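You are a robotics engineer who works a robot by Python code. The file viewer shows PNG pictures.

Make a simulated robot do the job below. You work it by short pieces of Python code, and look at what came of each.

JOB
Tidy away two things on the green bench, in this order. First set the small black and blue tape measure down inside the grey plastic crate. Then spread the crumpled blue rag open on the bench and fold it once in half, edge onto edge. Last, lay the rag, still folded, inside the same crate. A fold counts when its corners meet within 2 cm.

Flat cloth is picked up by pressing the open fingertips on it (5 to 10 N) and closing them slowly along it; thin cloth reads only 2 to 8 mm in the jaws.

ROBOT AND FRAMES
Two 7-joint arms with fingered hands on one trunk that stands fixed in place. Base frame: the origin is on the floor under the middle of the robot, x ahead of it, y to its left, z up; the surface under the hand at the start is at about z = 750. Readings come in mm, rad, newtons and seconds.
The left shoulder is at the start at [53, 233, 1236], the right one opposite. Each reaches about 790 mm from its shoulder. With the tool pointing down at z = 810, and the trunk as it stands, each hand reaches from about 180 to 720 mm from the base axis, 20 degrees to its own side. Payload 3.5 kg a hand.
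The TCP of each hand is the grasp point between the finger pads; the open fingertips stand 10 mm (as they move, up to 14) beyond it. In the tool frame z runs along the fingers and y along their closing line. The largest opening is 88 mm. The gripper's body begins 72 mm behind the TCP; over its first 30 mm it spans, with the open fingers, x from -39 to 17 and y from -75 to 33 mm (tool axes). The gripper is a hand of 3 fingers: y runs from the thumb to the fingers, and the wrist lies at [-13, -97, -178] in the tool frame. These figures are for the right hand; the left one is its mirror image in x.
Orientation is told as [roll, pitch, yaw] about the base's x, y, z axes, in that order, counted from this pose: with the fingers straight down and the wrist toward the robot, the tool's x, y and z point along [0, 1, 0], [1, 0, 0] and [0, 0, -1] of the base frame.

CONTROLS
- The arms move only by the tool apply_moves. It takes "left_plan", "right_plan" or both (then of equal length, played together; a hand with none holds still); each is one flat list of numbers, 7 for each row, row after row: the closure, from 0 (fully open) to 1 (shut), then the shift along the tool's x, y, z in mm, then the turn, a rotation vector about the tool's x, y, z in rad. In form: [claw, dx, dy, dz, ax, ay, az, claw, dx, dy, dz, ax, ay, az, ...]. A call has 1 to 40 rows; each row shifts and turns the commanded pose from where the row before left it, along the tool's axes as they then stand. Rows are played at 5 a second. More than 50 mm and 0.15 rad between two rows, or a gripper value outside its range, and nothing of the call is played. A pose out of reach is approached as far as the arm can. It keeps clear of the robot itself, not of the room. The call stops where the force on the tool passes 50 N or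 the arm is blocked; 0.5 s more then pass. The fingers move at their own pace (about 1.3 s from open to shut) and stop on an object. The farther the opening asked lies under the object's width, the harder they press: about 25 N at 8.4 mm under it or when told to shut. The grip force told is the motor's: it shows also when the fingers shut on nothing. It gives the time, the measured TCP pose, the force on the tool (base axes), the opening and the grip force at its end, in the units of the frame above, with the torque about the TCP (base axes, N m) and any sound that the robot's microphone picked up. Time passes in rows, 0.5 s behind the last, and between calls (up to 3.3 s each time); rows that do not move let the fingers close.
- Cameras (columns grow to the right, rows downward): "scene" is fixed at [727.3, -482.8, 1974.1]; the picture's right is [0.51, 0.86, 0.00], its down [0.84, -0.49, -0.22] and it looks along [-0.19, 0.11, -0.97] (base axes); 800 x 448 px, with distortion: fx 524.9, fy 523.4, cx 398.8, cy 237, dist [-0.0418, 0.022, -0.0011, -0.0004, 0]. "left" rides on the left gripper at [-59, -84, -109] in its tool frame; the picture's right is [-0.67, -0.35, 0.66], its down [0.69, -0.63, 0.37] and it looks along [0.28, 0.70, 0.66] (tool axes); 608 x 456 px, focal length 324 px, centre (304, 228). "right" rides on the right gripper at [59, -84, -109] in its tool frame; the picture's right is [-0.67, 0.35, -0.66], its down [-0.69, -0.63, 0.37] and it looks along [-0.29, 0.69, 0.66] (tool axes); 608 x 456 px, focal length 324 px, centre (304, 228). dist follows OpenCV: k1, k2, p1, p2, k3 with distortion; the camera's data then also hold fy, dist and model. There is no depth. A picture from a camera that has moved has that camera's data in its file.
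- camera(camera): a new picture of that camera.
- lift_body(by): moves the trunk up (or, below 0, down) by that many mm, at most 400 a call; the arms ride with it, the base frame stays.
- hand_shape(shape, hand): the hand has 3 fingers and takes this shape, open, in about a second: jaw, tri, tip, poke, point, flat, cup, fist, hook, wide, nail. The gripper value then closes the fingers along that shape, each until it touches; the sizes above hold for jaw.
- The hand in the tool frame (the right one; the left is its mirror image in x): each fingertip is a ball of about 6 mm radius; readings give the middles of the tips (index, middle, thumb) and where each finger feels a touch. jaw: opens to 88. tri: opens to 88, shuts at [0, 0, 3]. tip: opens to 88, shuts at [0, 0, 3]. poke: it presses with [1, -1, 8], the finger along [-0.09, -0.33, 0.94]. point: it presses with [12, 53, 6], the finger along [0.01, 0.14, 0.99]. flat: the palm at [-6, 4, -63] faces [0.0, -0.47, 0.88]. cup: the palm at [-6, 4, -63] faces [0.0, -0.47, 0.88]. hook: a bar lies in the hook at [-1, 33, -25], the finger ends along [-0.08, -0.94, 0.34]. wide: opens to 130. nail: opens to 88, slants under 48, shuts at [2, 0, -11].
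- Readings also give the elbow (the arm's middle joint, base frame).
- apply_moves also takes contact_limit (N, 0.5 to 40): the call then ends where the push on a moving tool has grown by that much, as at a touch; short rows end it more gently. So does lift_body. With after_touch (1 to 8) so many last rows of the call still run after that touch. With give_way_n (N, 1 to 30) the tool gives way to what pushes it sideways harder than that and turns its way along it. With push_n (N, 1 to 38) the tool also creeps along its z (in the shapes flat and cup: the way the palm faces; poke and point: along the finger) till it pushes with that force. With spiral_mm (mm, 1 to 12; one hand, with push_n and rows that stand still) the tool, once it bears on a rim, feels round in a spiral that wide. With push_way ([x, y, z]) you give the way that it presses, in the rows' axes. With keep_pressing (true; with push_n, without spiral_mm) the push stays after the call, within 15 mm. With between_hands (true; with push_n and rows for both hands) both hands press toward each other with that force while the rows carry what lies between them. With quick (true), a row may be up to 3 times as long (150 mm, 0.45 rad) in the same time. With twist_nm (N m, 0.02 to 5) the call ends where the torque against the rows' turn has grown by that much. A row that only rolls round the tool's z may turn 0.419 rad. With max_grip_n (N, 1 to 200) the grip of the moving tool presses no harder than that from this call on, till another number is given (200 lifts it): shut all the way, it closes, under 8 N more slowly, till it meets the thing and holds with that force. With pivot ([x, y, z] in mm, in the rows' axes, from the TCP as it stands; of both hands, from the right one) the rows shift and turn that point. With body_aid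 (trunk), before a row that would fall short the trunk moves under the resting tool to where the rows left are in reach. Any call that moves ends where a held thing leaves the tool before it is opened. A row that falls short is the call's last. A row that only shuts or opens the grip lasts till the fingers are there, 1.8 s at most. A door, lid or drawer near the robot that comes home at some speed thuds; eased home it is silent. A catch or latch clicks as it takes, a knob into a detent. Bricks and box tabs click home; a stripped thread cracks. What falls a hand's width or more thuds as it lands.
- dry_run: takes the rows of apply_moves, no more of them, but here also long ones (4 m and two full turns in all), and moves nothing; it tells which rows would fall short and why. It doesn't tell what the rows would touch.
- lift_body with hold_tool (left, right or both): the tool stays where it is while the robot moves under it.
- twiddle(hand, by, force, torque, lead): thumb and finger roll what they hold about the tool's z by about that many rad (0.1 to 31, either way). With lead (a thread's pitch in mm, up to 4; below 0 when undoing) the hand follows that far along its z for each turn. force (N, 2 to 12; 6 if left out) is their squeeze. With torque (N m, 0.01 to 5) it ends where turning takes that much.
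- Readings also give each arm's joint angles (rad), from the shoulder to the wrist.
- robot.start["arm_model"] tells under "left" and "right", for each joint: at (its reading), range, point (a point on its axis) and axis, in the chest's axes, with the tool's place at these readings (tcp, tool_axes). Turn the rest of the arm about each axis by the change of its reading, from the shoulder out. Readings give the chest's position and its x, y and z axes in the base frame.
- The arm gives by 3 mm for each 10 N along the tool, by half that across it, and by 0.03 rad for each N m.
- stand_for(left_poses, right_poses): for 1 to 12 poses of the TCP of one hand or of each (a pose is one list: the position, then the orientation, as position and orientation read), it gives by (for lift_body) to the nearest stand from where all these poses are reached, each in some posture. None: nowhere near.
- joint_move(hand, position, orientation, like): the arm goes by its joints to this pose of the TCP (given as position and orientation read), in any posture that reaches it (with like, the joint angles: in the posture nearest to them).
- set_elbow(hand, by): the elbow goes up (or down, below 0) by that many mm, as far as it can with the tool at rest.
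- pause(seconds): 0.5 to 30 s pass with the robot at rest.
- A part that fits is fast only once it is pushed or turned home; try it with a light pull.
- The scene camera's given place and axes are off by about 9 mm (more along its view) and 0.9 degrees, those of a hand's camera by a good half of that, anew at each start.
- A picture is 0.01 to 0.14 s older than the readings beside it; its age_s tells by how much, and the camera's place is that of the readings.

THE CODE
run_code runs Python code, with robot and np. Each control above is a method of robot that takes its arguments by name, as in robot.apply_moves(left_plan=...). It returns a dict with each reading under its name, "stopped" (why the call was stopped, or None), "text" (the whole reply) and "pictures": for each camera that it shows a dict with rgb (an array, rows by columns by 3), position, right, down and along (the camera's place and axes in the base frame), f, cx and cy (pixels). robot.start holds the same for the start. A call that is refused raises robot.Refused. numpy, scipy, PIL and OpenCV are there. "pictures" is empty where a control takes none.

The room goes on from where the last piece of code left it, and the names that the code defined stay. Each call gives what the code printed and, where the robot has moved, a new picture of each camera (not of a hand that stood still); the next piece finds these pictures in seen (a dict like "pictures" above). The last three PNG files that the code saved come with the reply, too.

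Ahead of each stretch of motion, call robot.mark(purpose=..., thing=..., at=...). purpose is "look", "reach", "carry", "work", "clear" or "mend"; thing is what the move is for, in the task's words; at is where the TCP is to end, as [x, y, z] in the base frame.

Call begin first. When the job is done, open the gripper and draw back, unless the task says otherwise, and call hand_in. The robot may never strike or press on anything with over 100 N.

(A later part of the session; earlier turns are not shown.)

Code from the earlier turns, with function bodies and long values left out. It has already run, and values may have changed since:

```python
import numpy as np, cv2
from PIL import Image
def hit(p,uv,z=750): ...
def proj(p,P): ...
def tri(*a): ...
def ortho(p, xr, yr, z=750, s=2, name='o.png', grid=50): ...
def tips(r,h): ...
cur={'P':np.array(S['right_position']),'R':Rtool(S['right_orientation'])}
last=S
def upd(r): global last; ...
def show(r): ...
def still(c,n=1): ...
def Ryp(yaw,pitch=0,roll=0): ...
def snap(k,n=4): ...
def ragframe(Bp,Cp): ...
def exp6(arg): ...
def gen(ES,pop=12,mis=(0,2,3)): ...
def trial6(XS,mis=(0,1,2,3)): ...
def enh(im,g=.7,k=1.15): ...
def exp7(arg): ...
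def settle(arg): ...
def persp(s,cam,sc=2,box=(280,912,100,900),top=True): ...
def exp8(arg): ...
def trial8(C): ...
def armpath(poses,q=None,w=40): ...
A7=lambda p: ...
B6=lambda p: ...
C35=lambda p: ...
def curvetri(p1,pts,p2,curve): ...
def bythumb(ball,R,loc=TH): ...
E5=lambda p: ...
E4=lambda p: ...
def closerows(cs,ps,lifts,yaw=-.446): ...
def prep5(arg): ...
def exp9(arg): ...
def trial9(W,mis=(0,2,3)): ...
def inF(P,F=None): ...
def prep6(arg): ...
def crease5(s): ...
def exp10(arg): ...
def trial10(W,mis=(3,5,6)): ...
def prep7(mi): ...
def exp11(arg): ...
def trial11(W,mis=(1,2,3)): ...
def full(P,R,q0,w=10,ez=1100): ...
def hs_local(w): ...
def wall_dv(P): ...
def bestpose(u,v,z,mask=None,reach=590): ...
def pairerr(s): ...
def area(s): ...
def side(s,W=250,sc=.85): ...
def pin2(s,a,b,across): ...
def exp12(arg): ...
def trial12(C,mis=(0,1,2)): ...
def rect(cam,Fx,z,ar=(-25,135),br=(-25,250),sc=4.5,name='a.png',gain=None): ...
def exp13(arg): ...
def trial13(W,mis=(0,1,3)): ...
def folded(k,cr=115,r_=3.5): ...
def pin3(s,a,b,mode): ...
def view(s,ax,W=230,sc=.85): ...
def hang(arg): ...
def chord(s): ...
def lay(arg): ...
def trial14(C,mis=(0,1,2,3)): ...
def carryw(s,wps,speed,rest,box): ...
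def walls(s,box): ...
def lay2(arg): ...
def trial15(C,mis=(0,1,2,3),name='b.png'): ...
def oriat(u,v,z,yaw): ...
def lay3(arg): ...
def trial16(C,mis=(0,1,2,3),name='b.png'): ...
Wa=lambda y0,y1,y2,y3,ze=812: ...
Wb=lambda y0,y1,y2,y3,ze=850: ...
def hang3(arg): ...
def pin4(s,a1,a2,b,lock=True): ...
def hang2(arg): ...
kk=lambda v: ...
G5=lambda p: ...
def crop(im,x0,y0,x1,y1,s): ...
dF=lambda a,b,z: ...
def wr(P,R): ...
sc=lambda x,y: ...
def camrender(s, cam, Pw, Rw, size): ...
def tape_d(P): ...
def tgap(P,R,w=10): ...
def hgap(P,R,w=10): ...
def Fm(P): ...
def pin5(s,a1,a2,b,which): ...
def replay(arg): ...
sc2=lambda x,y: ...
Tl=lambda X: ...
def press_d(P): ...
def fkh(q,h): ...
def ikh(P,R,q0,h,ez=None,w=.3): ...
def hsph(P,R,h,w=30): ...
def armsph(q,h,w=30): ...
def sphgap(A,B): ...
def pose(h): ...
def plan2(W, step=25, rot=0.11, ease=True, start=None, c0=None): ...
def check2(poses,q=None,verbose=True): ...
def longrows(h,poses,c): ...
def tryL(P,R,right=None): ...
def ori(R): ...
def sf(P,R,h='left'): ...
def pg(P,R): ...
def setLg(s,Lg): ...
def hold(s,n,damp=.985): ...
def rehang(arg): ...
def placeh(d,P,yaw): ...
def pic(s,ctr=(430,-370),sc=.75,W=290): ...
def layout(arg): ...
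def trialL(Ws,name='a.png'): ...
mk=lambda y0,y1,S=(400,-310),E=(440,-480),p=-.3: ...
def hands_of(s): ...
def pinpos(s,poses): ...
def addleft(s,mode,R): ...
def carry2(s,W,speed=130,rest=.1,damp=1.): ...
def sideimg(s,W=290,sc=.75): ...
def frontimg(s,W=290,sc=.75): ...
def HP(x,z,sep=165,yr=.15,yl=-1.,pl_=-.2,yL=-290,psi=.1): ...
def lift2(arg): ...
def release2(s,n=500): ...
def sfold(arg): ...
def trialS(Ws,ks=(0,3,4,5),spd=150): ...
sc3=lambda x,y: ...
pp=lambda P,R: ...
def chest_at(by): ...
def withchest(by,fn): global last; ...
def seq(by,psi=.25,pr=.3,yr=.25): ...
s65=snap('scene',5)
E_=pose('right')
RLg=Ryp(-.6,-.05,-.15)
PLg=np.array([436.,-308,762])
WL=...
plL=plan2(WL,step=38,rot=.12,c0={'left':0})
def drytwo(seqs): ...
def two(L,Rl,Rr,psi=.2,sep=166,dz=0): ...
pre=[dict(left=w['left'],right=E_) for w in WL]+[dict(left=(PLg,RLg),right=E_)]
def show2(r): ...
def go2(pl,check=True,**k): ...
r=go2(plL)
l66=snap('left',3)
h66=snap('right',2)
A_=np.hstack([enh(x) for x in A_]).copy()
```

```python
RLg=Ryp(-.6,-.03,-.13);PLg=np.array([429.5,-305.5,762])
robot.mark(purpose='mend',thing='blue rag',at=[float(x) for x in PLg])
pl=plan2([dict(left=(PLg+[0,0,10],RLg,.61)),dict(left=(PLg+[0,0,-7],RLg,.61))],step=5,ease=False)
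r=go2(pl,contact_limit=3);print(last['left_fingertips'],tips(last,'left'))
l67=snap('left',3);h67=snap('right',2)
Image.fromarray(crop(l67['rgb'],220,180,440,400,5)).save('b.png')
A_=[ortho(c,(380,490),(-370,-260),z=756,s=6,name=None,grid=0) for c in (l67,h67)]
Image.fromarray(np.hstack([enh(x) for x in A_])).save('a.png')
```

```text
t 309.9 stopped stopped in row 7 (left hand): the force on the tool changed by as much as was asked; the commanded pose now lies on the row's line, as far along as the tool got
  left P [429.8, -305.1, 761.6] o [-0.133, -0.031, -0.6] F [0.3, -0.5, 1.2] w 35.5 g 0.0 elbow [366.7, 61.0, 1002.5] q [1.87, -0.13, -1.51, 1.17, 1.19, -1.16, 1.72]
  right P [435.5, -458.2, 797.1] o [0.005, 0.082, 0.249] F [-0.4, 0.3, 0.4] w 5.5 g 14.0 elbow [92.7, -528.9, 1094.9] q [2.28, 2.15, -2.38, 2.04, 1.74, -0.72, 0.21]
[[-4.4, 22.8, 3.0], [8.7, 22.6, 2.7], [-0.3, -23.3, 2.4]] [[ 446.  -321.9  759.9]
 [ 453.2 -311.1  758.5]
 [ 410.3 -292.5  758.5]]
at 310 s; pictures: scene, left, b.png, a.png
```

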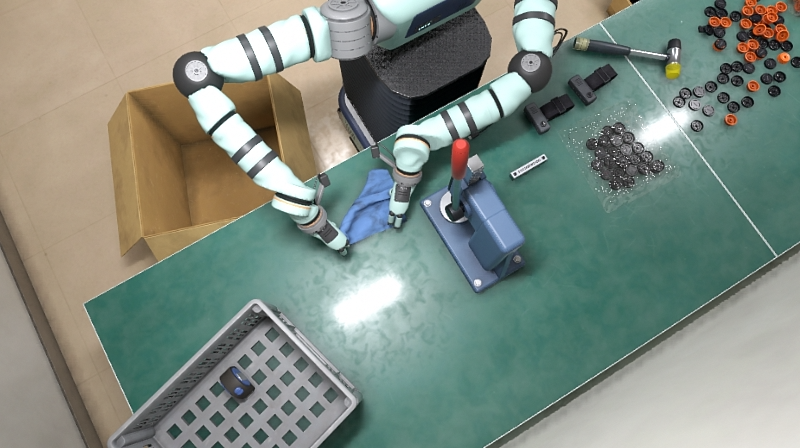

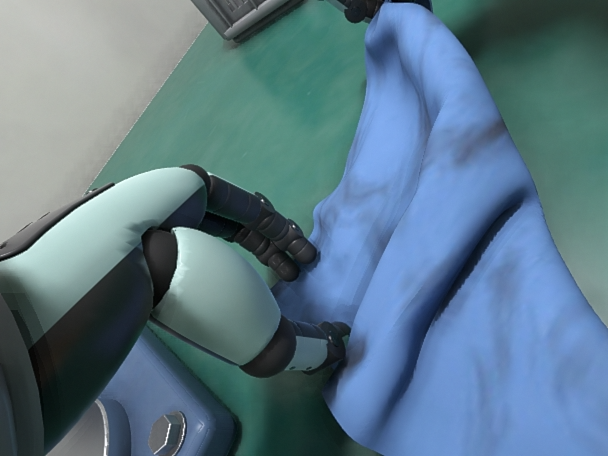

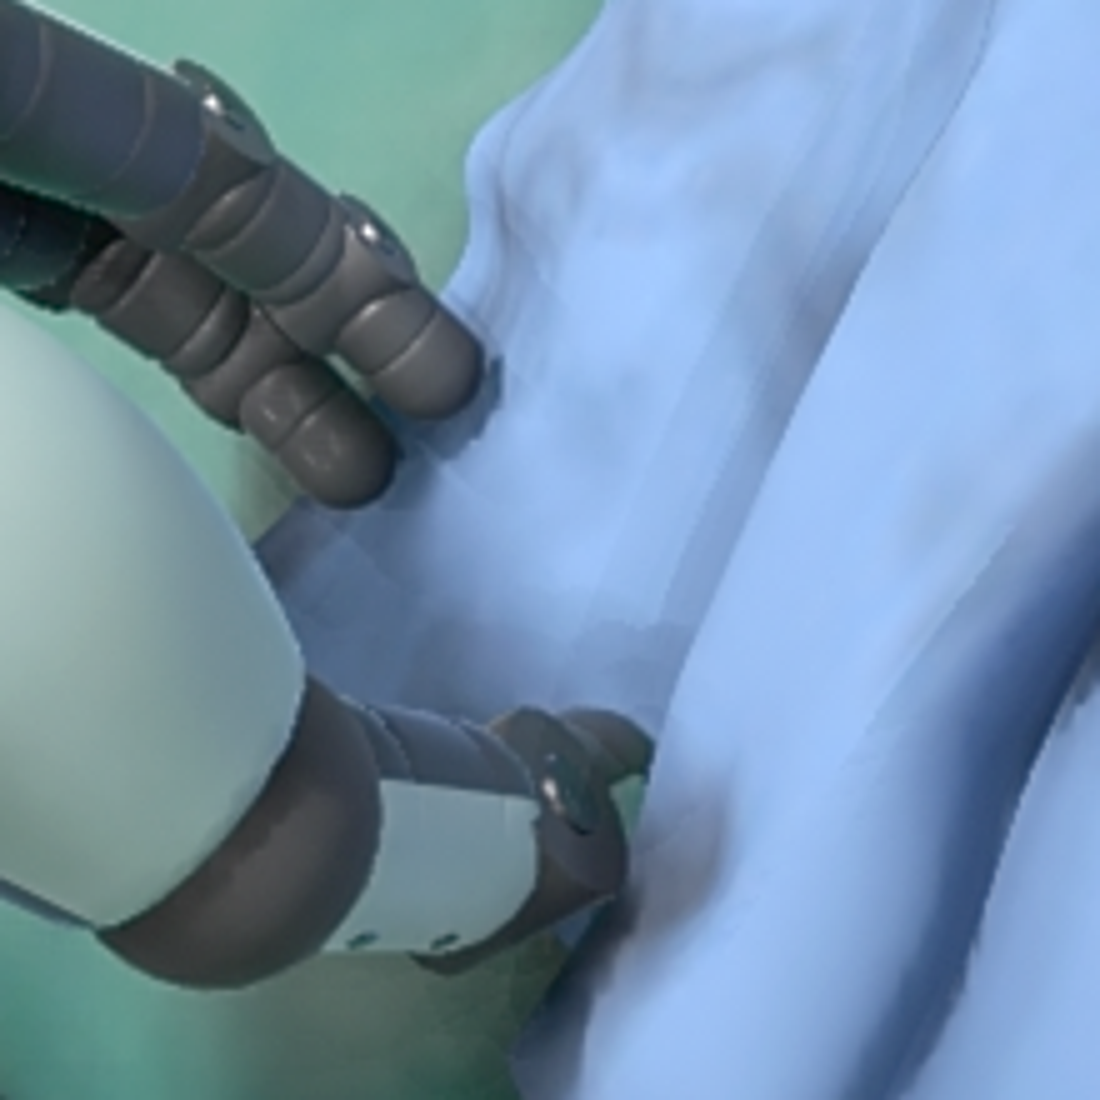

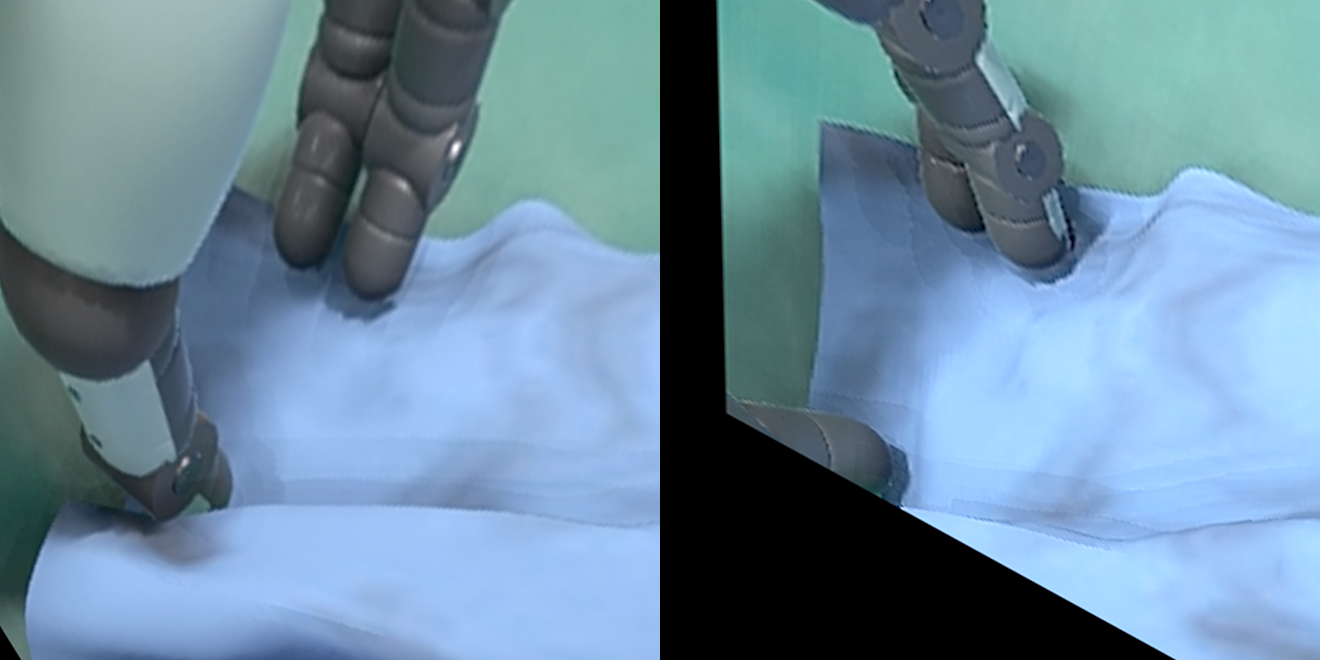

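```python
robot.mark(purpose='mend',thing='blue rag',at=[float(x) for x in pose('left')[0]])
pl=still(.61,4)
for c in np.arange(.65,1.001,.044): pl+=still(float(min(c,1)))
pl+=still(1.0,3)
r=go2(dict(left_plan=pl),check=False,push_n=7,max_grip_n=14);print(last['left_fingertips'],tips(last,'left'))
l68=snap('left',3);h68=snap('right',2)
Image.fromarray(crop(l68['rgb'],220,180,440,400,5)).save('b.png')
Image.fromarray(crop(h68['rgb'],0,0,300,300,4)).save('a.png')
```

```text
t 314.4 stopped None
  left P [429.6, -305.9, 759.4] o [-0.131, -0.035, -0.599] F [1.2, -0.2, 6.3] w 8.7 g 13.8 elbow [365.3, 63.3, 999.3] q [1.86, -0.14, -1.51, 1.16, 1.18, -1.16, 1.72]
  right P [435.3, -457.8, 797.4] o [0.005, 0.081, 0.247] F [0.3, 0.4, -0.3] w 5.5 g 14.2 elbow [92.2, -527.0, 1094.6] q [2.28, 2.15, -2.39, 2.04, 1.74, -0.72, 0.21]
[[-4.3, 8.2, 1.8], [8.8, 9.4, 1.1], [-0.6, -3.1, 1.3]] [[ 433.9 -314.3  758.5]
 [ 442.3 -304.2  757.5]
 [ 426.6 -304.8  758.1]]
at 315 s; pictures: scene, left, b.png, a.png
```

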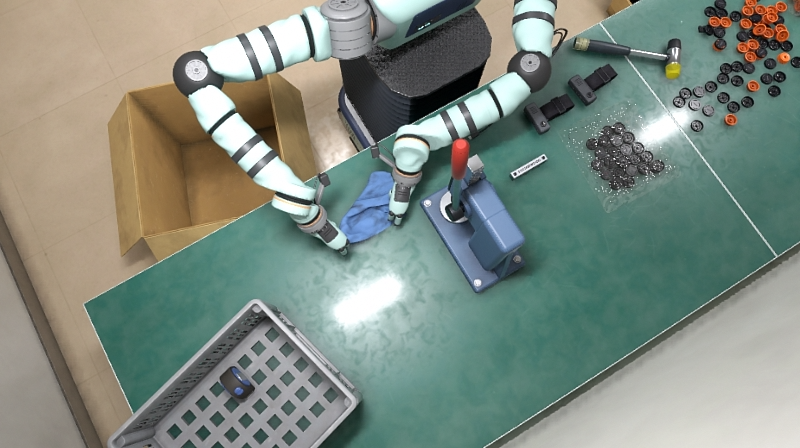

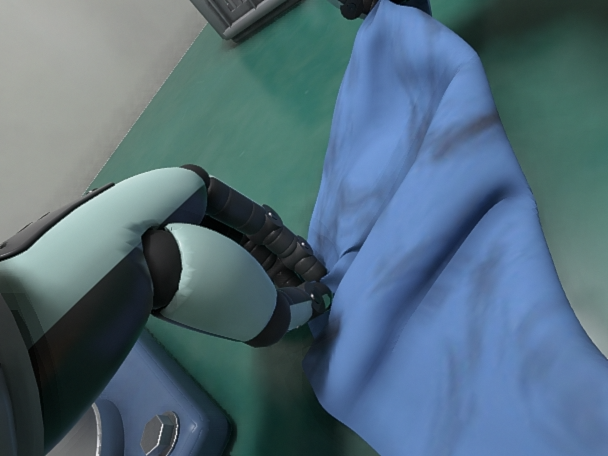

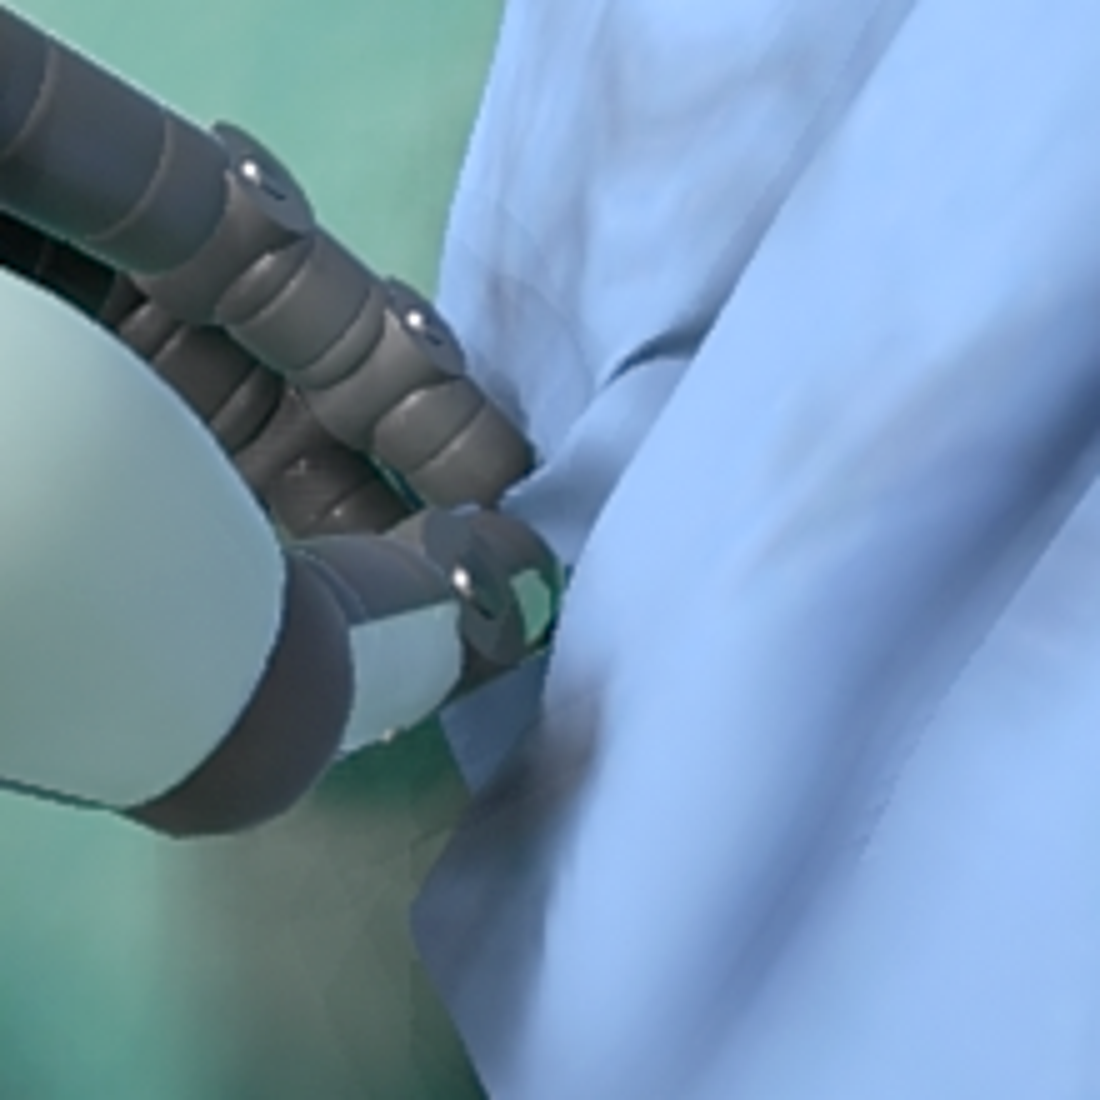

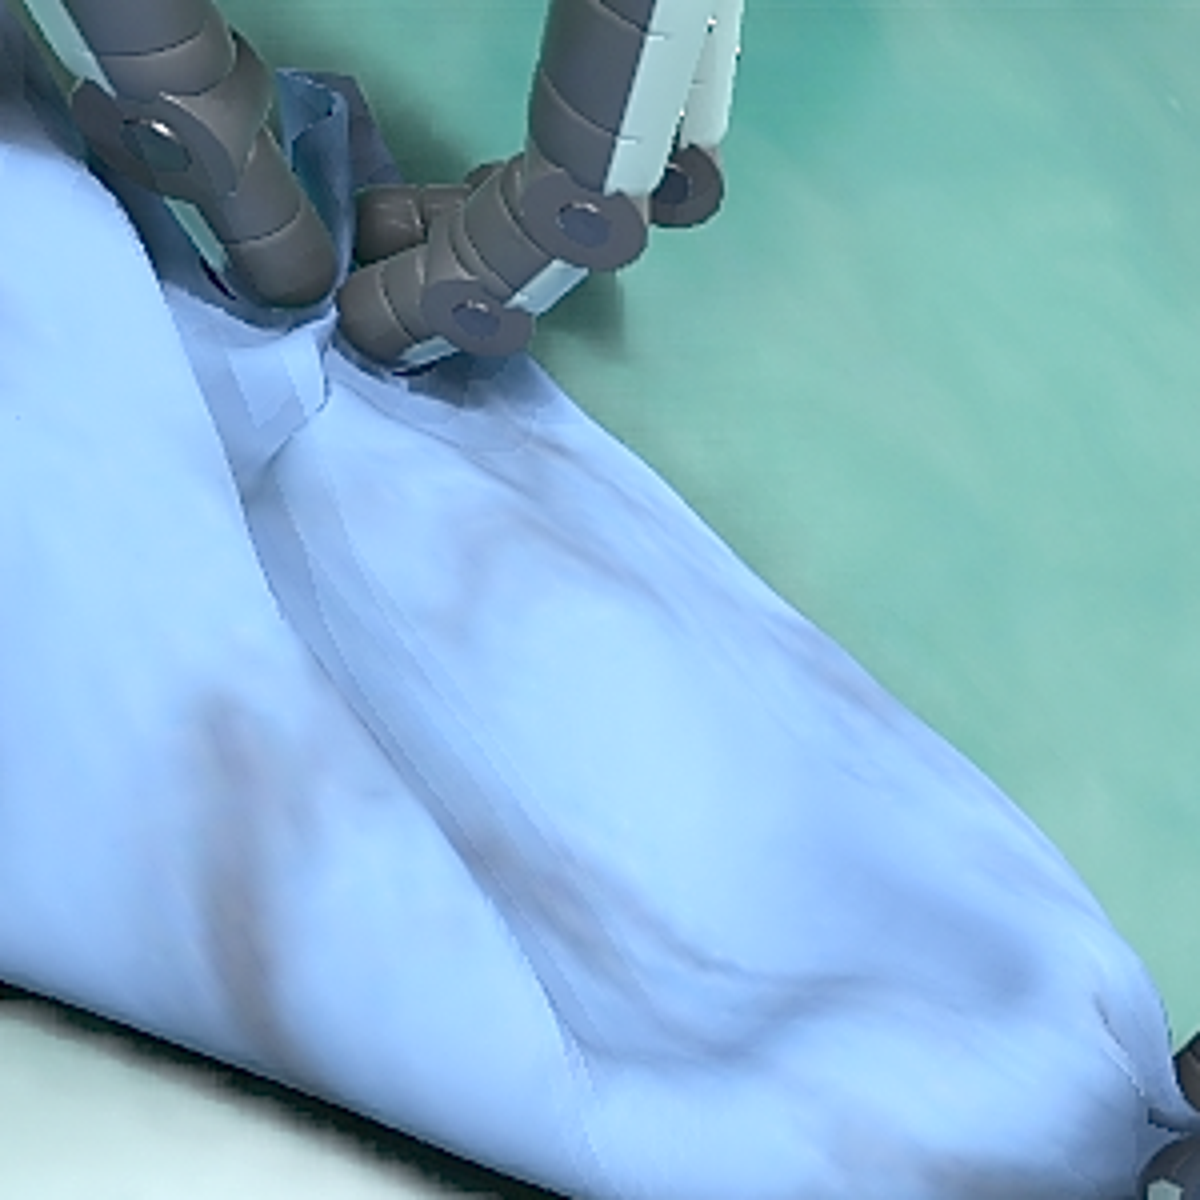

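```python
Lw=lambda p:Ryp(-.65,p,-.25)
PL0,RL0=pose('left')
W=[dict(left=(PL0+[0,0,14],RL0,1),right=(E_[0]+[3,0,2],E_[1],1)),
   two((428,-299,815),Ryp(-.62,-.08,-.17),Ryp(.22,.03),psi=.13,sep=158,dz=8),two((424,-290,900),Lw(-.2),Ryp(.2,0),sep=160),two((422,-283,985),Lw(-.3),Ryp(.2,0),sep=160)]
pl=plan2(W,step=20,rot=.1);check2(plan2.poses)
robot.mark(purpose='mend',thing='blue rag',at=[float(x) for x in W[-1]['right'][0]])
r=go2(pl)
r=robot.pause(seconds=1.5);upd(r);show2(r)
s69=snap('scene',4);l69=snap('left',2);h69=snap('right',2)
Image.fromarray(crop(s69['rgb'],300,130,440,270,7)).save('a.png')
Image.fromarray(np.hstack([enh(h69['rgb']),enh(l69['rgb'])])).save('b.png')
```

```text
ik,Lpress,Robst,LR [(0, 43, 147, 86), (0, 47, 147, 88), (0, 48, 147, 94), (0, 46, 150, 99), (0, 44, 154, 104), (0, 44, 160, 109), (0, 43, 167, 113), (0, 43, 177, 117), (0, 45, 184, 118), (0, 46, 184, 118), (0, 48, 184, 118), (0, 49, 184, 117), (0, 49, 183, 117)] 
 elbows {'left': [399.0, 130.0, 1111.0], 'right': [88.0, -530.0, 1097.0]} {'left': [2.11, 0.21, -1.24, 1.62, 1.25, -1.29, 1.85], 'right': [2.42, 2.2, -1.88, 2.04, 2.11, -1.34, 0.5]}
t 317.6 stopped None
  left P [422.3, -283.4, 982.5] o [-0.244, -0.3, -0.654] F [0.1, 0.1, -0.1] w 8.2 g 14.0 elbow [394.6, 130.5, 1128.4] q [2.17, 0.22, -1.3, 1.62, 1.26, -1.24, 1.88]
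  right P [454.6, -440.1, 985.2] o [-0.004, -0.002, 0.205] F [0.3, -0.4, 0.1] w 5.5 g 14.4 elbow [80.4, -523.4, 1110.9] q [2.2, 2.19, -1.69, 2.04, 2.14, -1.28, 0.46]
t 319.4 stopped None
  left P [421.8, -283.6, 982.8] o [-0.245, -0.297, -0.651] F [-1.2, 0.2, -0.4] w 8.2 g 13.8 elbow [393.8, 132.9, 1126.8] q [2.17, 0.22, -1.3, 1.62, 1.26, -1.24, 1.88]
  right P [454.6, -440.2, 985.0] o [-0.004, -0.002, 0.205] F [0.2, 0.3, 0.3] w 5.5 g 13.6 elbow [80.4, -523.4, 1110.9] q [2.2, 2.19, -1.69, 2.04, 2.14, -1.28, 0.46]
at 319 s; pictures: scene, right, left, a.png, b.png
```

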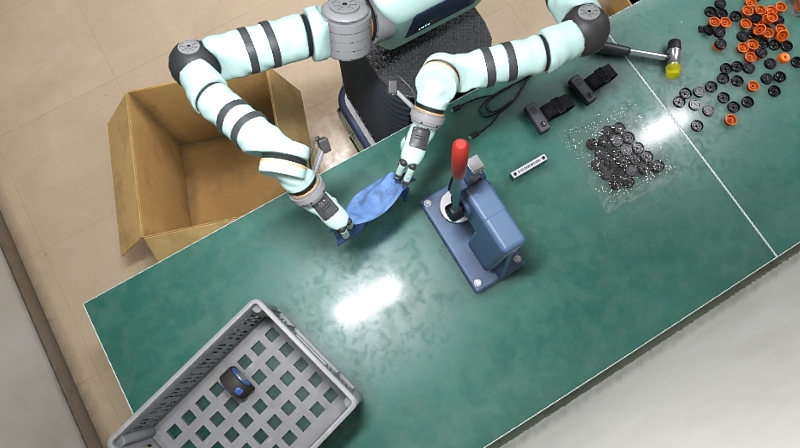

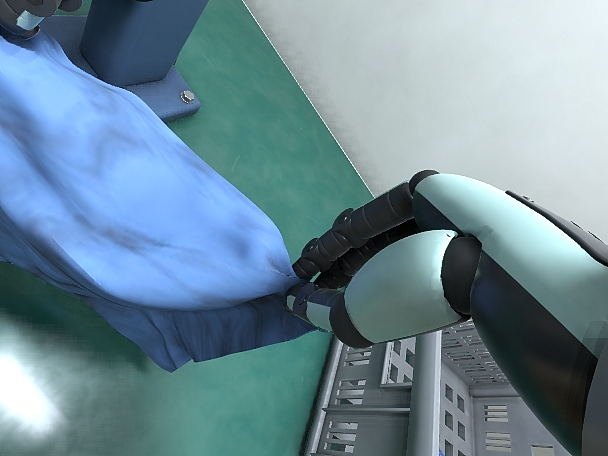

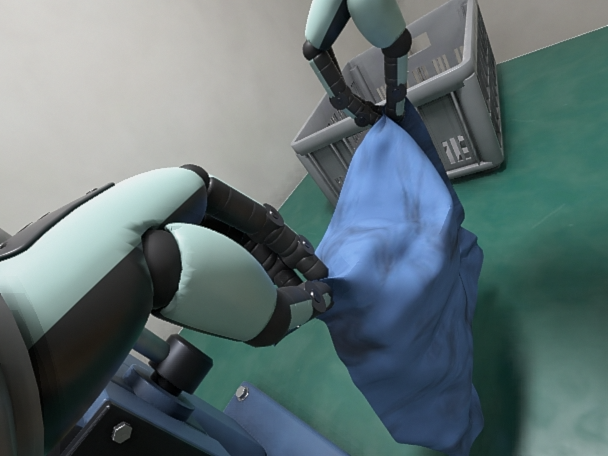

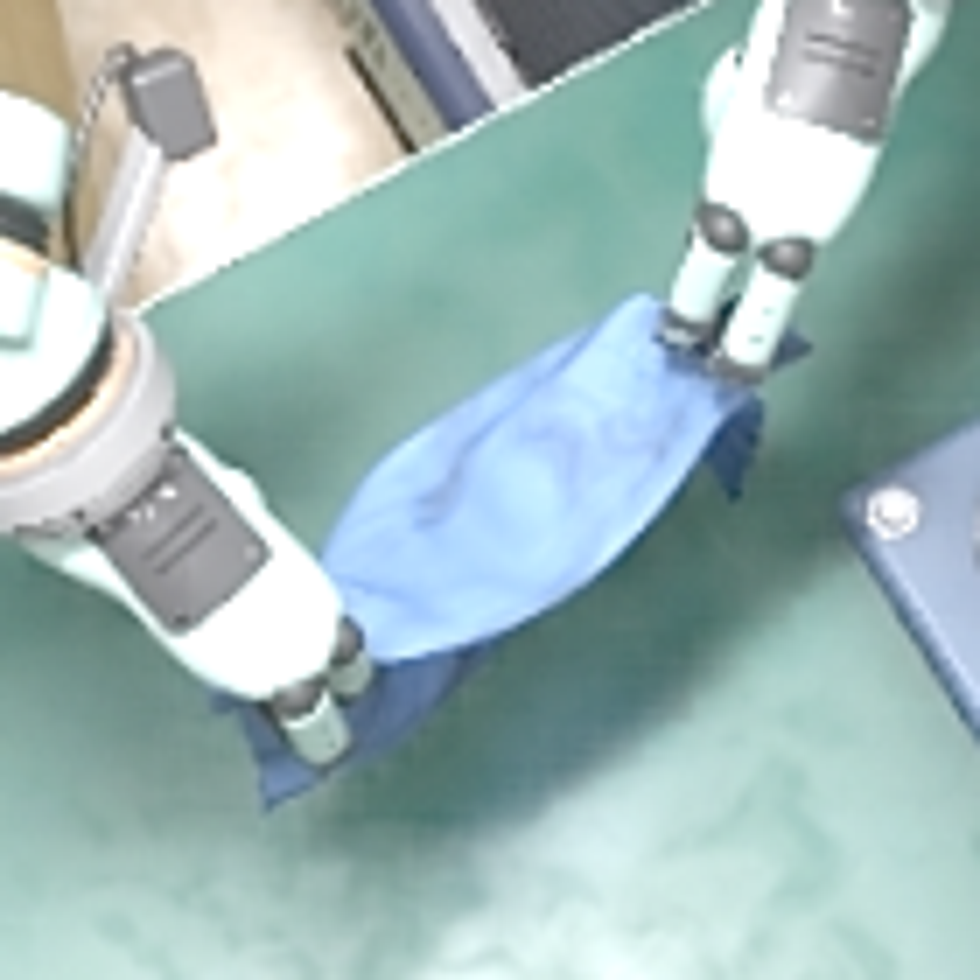

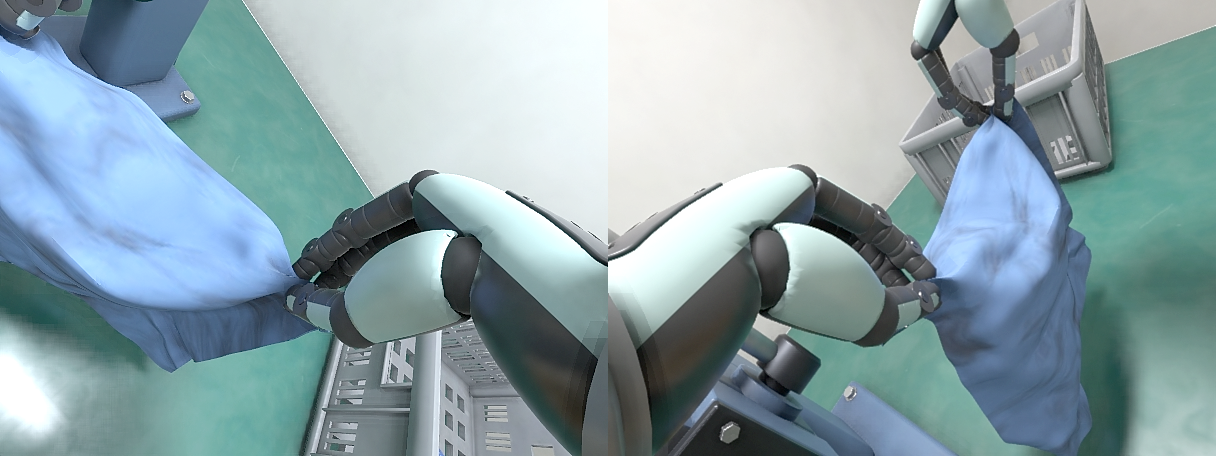

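```python
sc4=lambda x,y:(300+x/7-.5,130+y/7-.5)
for nm,a,b,cam in (('B-h1',sc4(265,812),(171,372),h69),('B-h2',sc4(265,812),(192,360),h69),('B-l',sc4(265,812),(465,213),l69),('B-l2',sc4(265,812),(477,236),l69),('C-l',sc4(737,499),(398,442),l69),('C-l2',sc4(737,499),(470,452),l69)):
    X,e=tri((s69,a),(cam,b));print(nm,X.round(),e)
for nm,p in (('B',sc4(265,812)),('C',sc4(737,499)),('D',sc4(810,348)),('A',sc4(212,705))):
    print(nm,[(hit(s69,p,z).round().astype(int).tolist(),proj(h69,hit(s69,p,z))[0].round().astype(int).tolist(),proj(l69,hit(s69,p,z))[0].round().astype(int).tolist()) for z in ((790,815,840) if nm in 'BC' else (960,985))])
Image.fromarray(crop(h69['rgb'],0,150,340,400,4)).save('a.png');Image.fromarray(crop(l69['rgb'],290,80,520,456,3)).save('b.png')
```

```text
B-h1 [ 447. -463.  809.] [0.0, 0.0]
B-h2 [ 454. -462.  838.] [0.9, 0.9]
B-l [ 453. -465.  847.] [3.7, 3.7]
B-l2 [ 448. -464.  818.] [1.5, 1.5]
C-l [ 439. -271.  824.] [7.7, 7.7]
C-l2 [ 420. -279.  776.] [10.3, 10.3]
B [([442, -462, 790], [157, 378], [489, 257]), ([448, -463, 815], [175, 370], [476, 240]), ([454, -463, 840], [195, 362], [462, 222])]
C [([428, -272, 790], [-26, 200], [438, 457]), ([435, -277, 815], [-10, 186], [419, 433]), ([441, -281, 840], [7, 171], [400, 409])]
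D [([442, -260, 960], [-8, -13], [282, 348]), ([449, -265, 985], [26, -55], [249, 308])]
A [([448, -463, 960], [289, 348], [420, 117]), ([455, -463, 985], [330, 331], [400, 92])]
at 319 s; pictures: a.png, b.png
```

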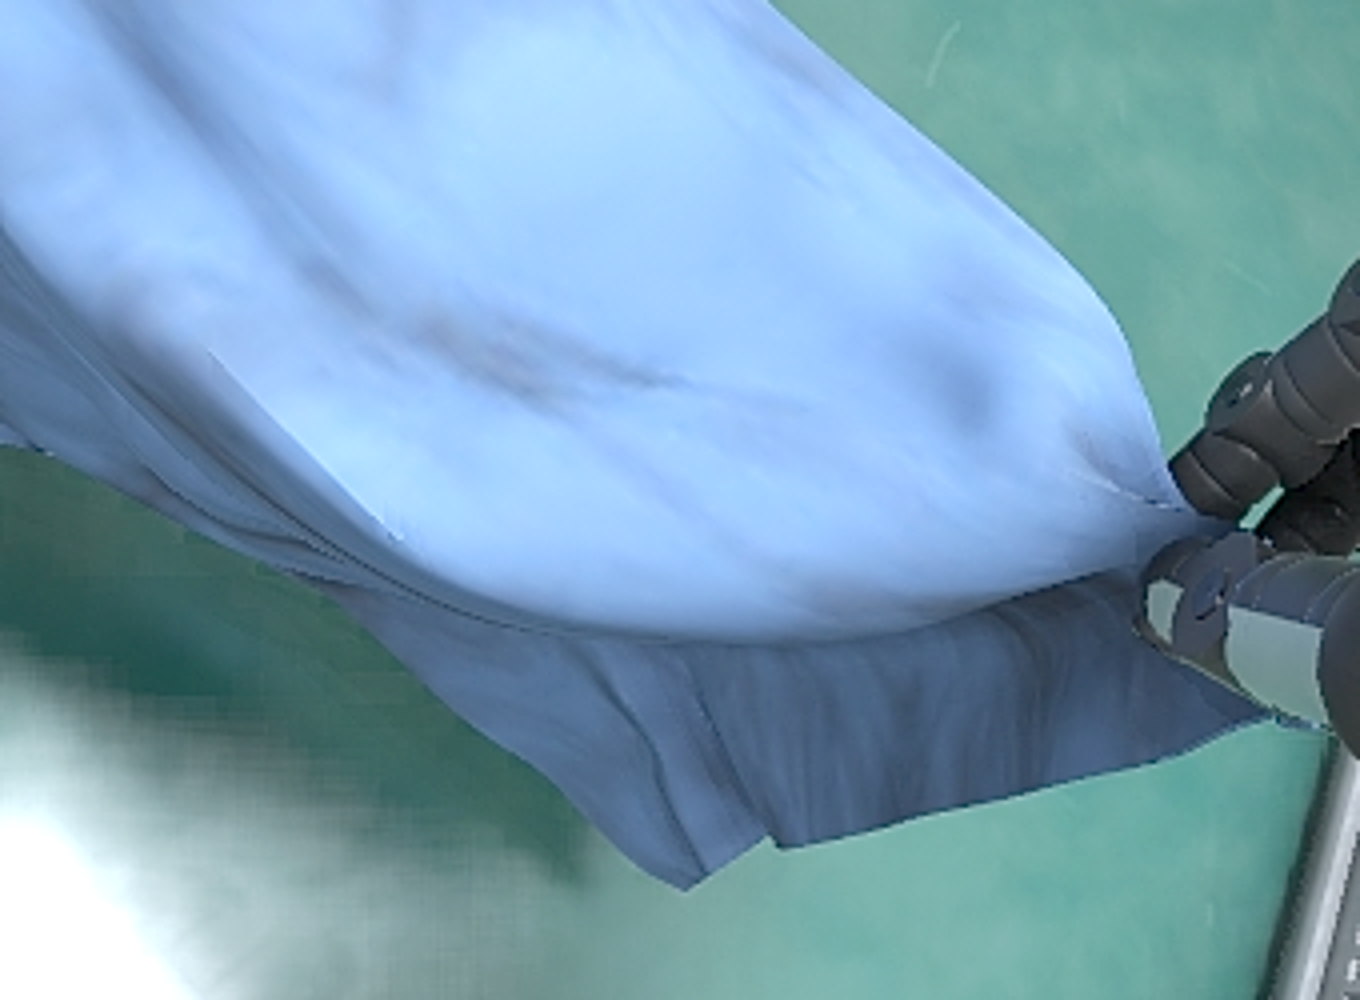

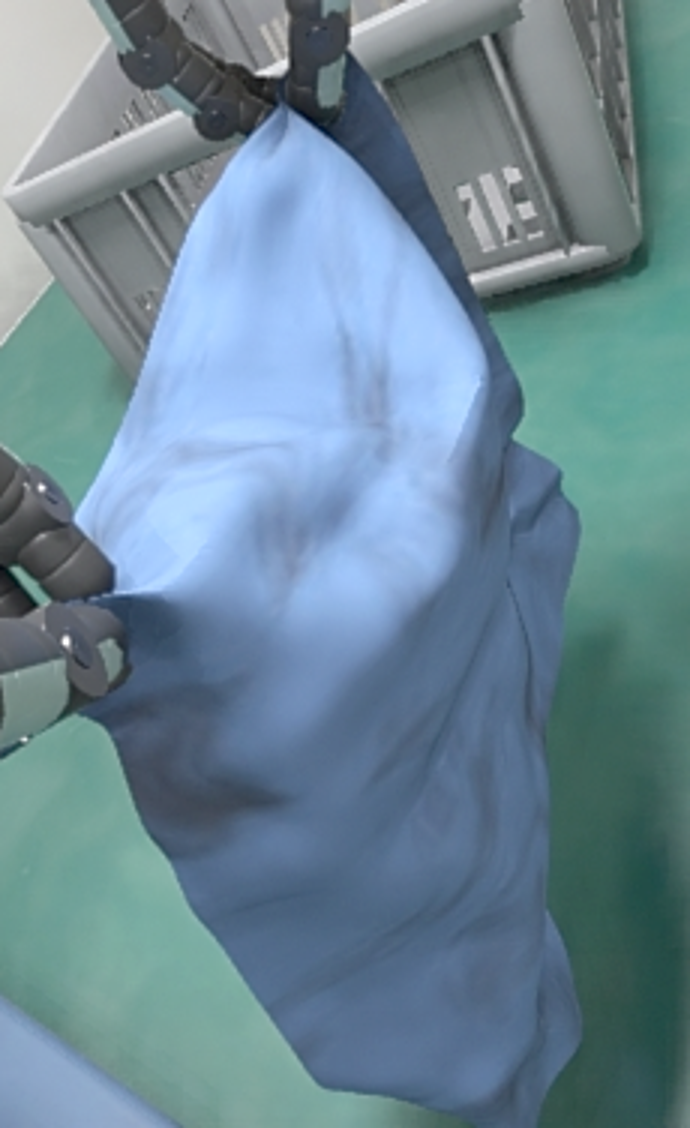

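```python
hr=lambda x,y:(x/4,150+y/4);lr=lambda x,y:(290+x/3,80+y/3)
cr_=np.array([hr(*p) for p in [(686,890),(620,835),(530,762),(440,700),(345,612),(290,575),(170,520),(50,455),(0,445)]])
cl_=np.array([lr(*p) for p in [(560,468),(580,520),(575,580),(555,690),(546,770),(548,910),(578,990),(582,1040),(540,1095),(530,1128),(470,1112),(320,1085)]])
def dens(c,n=200):
    d=np.r_[0,np.cumsum(np.linalg.norm(np.diff(c,axis=0),axis=1))];t=np.linspace(0,d[-1],n);return np.c_[np.interp(t,d,c[:,0]),np.interp(t,d,c[:,1])]
DL=dens(cl_)
for p in cr_:
    o=[tri((h69,p),(l69,q)) for q in DL];e=np.array([x[1][0] for x in o]);ks=[k for k in range(len(e)) if e[k]<1.2 and e[k]<=e[max(k-3,0):k+4].min()]
    print(p.round(),[(o[k][0].round().astype(int).tolist(),e[k]) for k in ks[::2]] or (o[e.argmin()][0].round(),e.min()))
for p in [lr(582,1040),lr(530,1128),lr(470,1112),lr(320,1085)]: print(np.round(p),[hit(l69,p,z).round().astype(int).tolist() for z in (785,800,820)])
for p in [(380,460),(480,385),(590,320),(640,295),(330,550)]: print(p,[hit(s69,sc4(*p),z).round().astype(int).tolist() for z in (900,930,960)])
```

```text
[172. 372.] [([446, -462, 813], np.float64(0.1)), ([469, -481, 735], np.float64(0.1))]
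[155. 359.] [([432, -439, 847], np.float64(0.6)), ([467, -459, 733], np.float64(0.1))]
[132. 340.] [([460, -429, 742], np.float64(0.0)), ([645, -491, 97], np.float64(0.3))]
[110. 325.] [([450, -404, 759], np.float64(0.0)), ([580, -416, 279], np.float64(0.4))]
[ 86. 303.] [([530, -358, 446], np.float64(0.1))]
[ 72. 294.] [([503, -341, 526], np.float64(0.3))]
[ 42. 280.] [([418, -352, 828], np.float64(1.1)), ([418, -352, 824], np.float64(1.1)), ([421, -350, 814], np.float64(1.0)), ([422, -349, 810], np.float64(1.0)), ([424, -348, 799], np.float64(0.9)), ([425, -347, 795], np.float64(0.9)), ([428, -345, 784], np.float64(0.8)), ([430, -343, 772], np.float64(0.7)), ([432, -342, 767], np.float64(0.7)), ([433, -341, 762], np.float64(0.7))]
[ 12. 264.] [([407, -339, 851], np.float64(0.9)), ([407, -339, 848], np.float64(0.9)), ([408, -338, 844], np.float64(0.9)), ([410, -336, 836], np.float64(0.8)), ([411, -335, 833], np.float64(0.8)), ([412, -333, 824], np.float64(0.7)), ([414, -331, 815], np.float64(0.6)), ([415, -330, 812], np.float64(0.6)), ([416, -329, 808], np.float64(0.6)), ([417, -329, 804], np.float64(0.6)), ([435, -308, 716], np.float64(0.1))]
[  0. 261.] [([402, -338, 862], np.float64(0.0)), ([403, -337, 859], np.float64(0.0)), ([403, -336, 856], np.float64(0.0)), ([405, -334, 849], np.float64(0.1)), ([406, -332, 841], np.float64(0.2)), ([408, -330, 833], np.float64(0.3)), ([409, -328, 825], np.float64(0.4)), ([413, -324, 806], np.float64(0.0))]
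[484. 427.] [[407, -306, 785], [402, -303, 800], [396, -298, 820]]
[467. 456.] [[413, -283, 785], [407, -280, 800], [400, -277, 820]]
[447. 451.] [[426, -279, 785], [420, -277, 800], [412, -274, 820]]
[397. 442.] [[464, -267, 785], [456, -266, 800], [445, -264, 820]]
(380, 460) [[390, -380, 900], [399, -382, 930], [408, -385, 960]]
(480, 385) [[384, -341, 900], [394, -345, 930], [403, -349, 960]]
(590, 320) [[383, -301, 900], [393, -306, 930], [402, -311, 960]]
(640, 295) [[384, -284, 900], [393, -289, 930], [403, -294, 960]]
(330, 550) [[407, -407, 900], [416, -409, 930], [425, -411, 960]]
at 319 s; pictures: none, as the robot has not moved
```

```python
W=[two((434,-283,960),Lw(-.3),Ryp(.2,0),sep=164),two((418,-285,927),Lw(-.27),Ryp(.2,.02),sep=165),two((372,-294,887),Lw(-.22),Ryp(.2,.07),sep=165),two((314,-305,832),Ryp(-.7,-.15,-.27),Ryp(.2,.12),sep=165)]
pl=plan2(W,step=22,rot=.1);check2(plan2.poses)
robot.mark(purpose='work',thing='blue rag',at=[float(x) for x in W[-1]['right'][0]])
r=go2(pl)
s70=snap('scene',5);l70=snap('left',2);h70=snap('right',2)
ortho(s70,(250,520),(-540,-200),z=753,s=3.5,name='a.png');Image.fromarray(enh(Image.open('a.png'))).save('a.png')
Image.fromarray(np.hstack([enh(l70['rgb']),enh(h70['rgb'])])).save('b.png')
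```

```text
ik,Lpress,Robst,LR [(0, 43, 183, 119), (0, 38, 184, 121), (0, 46, 185, 120), (0, 56, 187, 111), (0, 68, 184, 100), (0, 83, 182, 88), (0, 97, 181, 80), (0, 111, 181, 74), (0, 115, 182, 71), (0, 120, 186, 70), (0, 123, 188, 70)] 
 elbows {'left': [377.0, 74.0, 1044.0], 'right': [-4.0, -505.0, 1085.0]} {'left': [1.99, -0.05, -1.47, 1.65, 1.07, -1.29, 2.14], 'right': [2.04, 2.48, -2.06, 2.24, 1.86, -0.95, 0.18]}
t 322.0 stopped None
  left P [312.6, -304.9, 830.9] o [-0.269, -0.147, -0.704] F [0.0, 0.1, 0.4] w 8.2 g 13.8 elbow [379.4, 75.3, 1049.3] q [2.0, -0.04, -1.48, 1.66, 1.08, -1.28, 2.15]
  right P [344.3, -467.1, 833.7] o [0.001, 0.116, 0.195] F [-0.1, 0.1, 0.2] w 5.5 g 13.8 elbow [-8.2, -501.7, 1091.1] q [1.98, 2.48, -2.02, 2.27, 1.86, -0.91, 0.18]
at 322 s; pictures: scene, right, left, a.png, b.png
```

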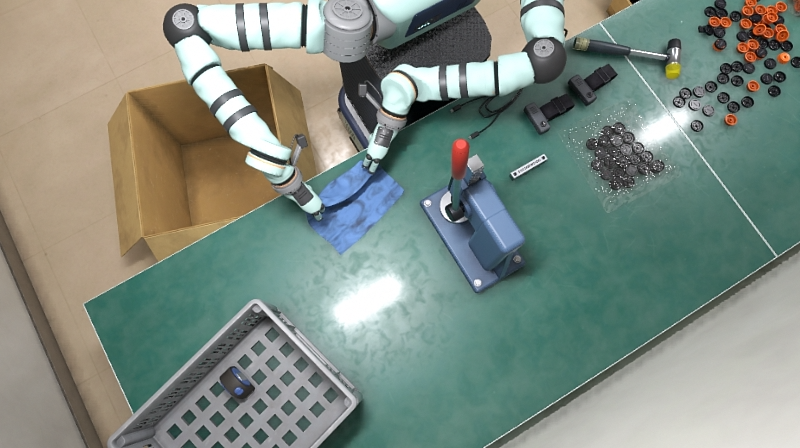

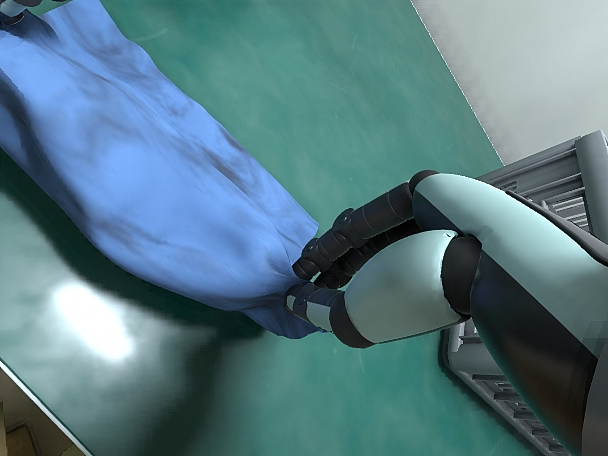

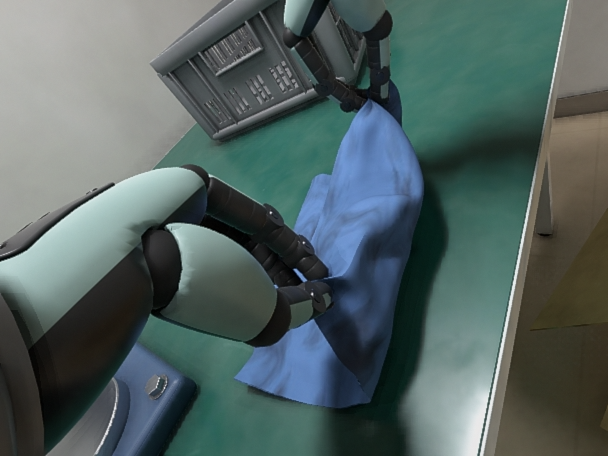

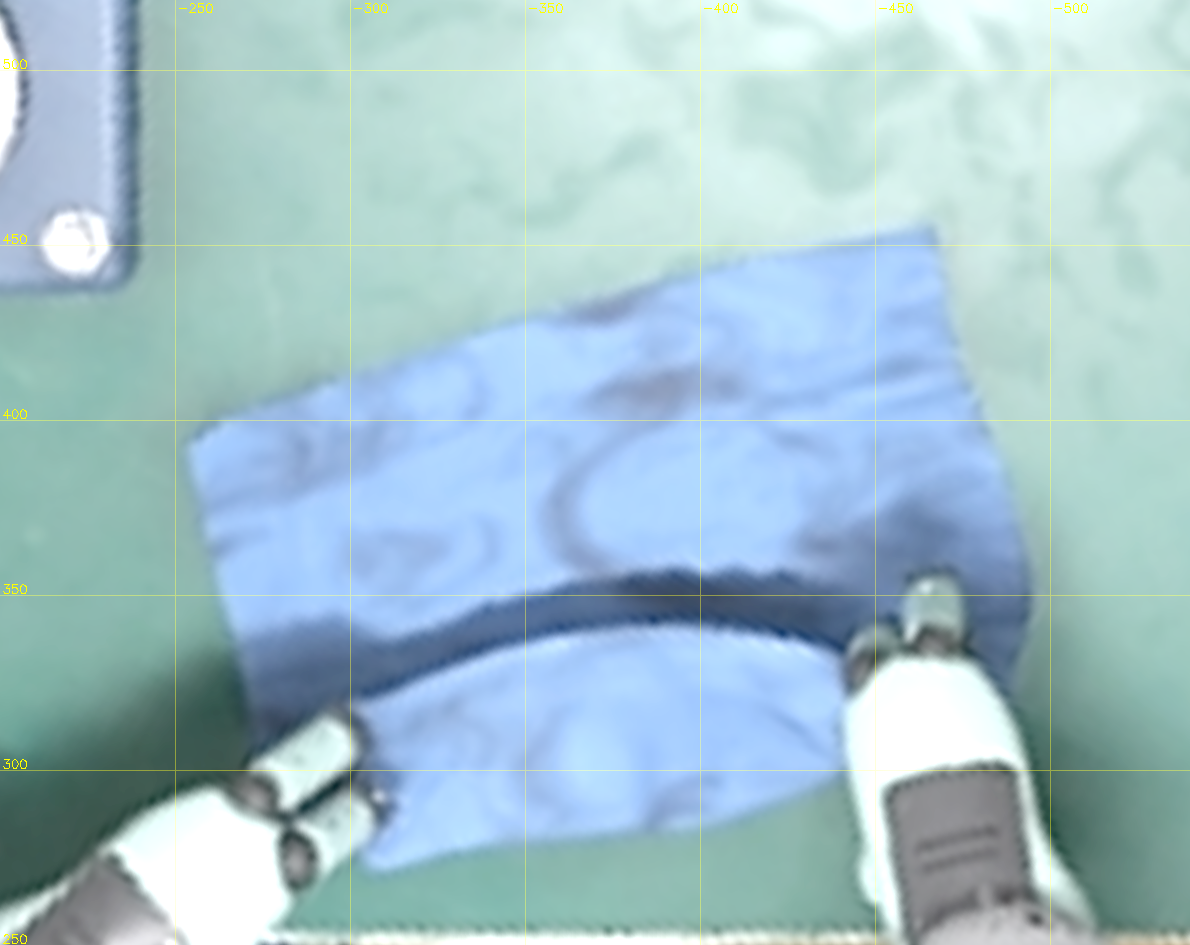

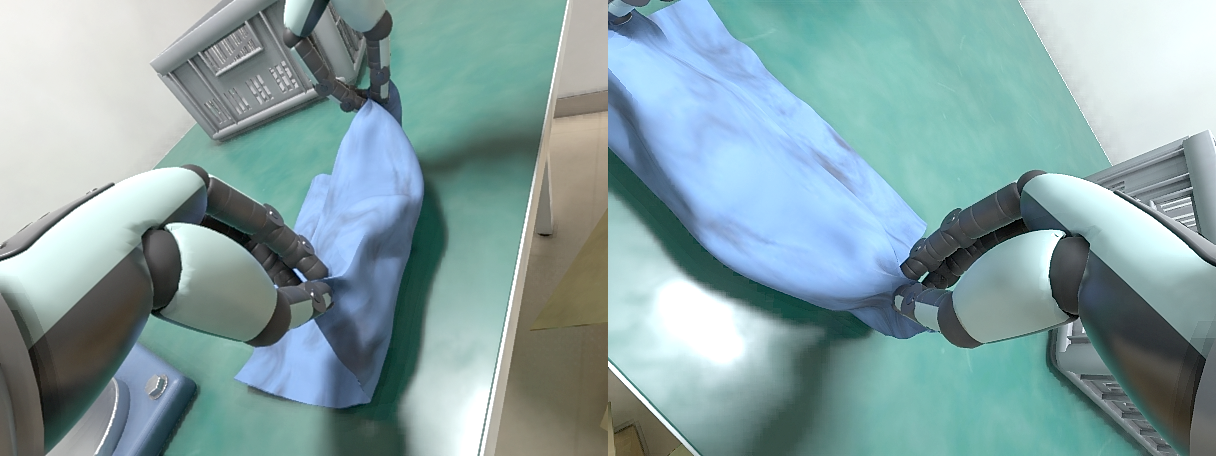

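```python
Fm,thm=ragframe((455.5,-467),(394,-253));print(thm,inF(pose('left')[0],Fm),inF(pose('right')[0],Fm))
print('C by hand cams',inF(hit(l70,(234.5,377),753),Fm),'B',inF(hit(h70,(319,225),753),Fm))
def WW(a,z,yl,pl_,rl,pr,da=3,bl=194,br=28): return dict(left=(Fm(a+da,bl,z),Ryp(yl,pl_,rl),1),right=(Fm(a,br,z),Ryp(thm-.04,pr),1))
for yl,rl in ((-.25,-.2),(-.3,-.25),(-.35,-.15),(-.4,-.15)):
    W=[WW(105,810,-.58,-.12,-.27,.07),WW(70,788,yl-.1,-.07,rl-.04,.02),WW(50,769,yl,-.04,rl,0)]
    pl=plan2(W,step=16,rot=.1);print(yl,rl,robot.dry_run(**pl)['text'].split('\n')[0][:150],check2(plan2.poses,verbose=False)[0][-1])
```

```text
0.2798419156478443 [ 92.6 195.3 830.9] [106.9  30.6 833.7]
C by hand cams [-13.  215.2 753. ] B [ -1.5  -2.2 753. ]
-0.25 -0.2 left hand would fall short: row 7 (row 7: the arm would meet the robot's body; short by 7.0 mm and 0.035 rad; no clear posture reaches the last pose f (0, 62, 172, 71)
-0.3 -0.25 every row is in reach (0, 62, 172, 81)
-0.35 -0.15 every row is in reach (0, 65, 172, 76)
-0.4 -0.15 every row is in reach (0, 66, 172, 81)
at 322 s; pictures: scene
```

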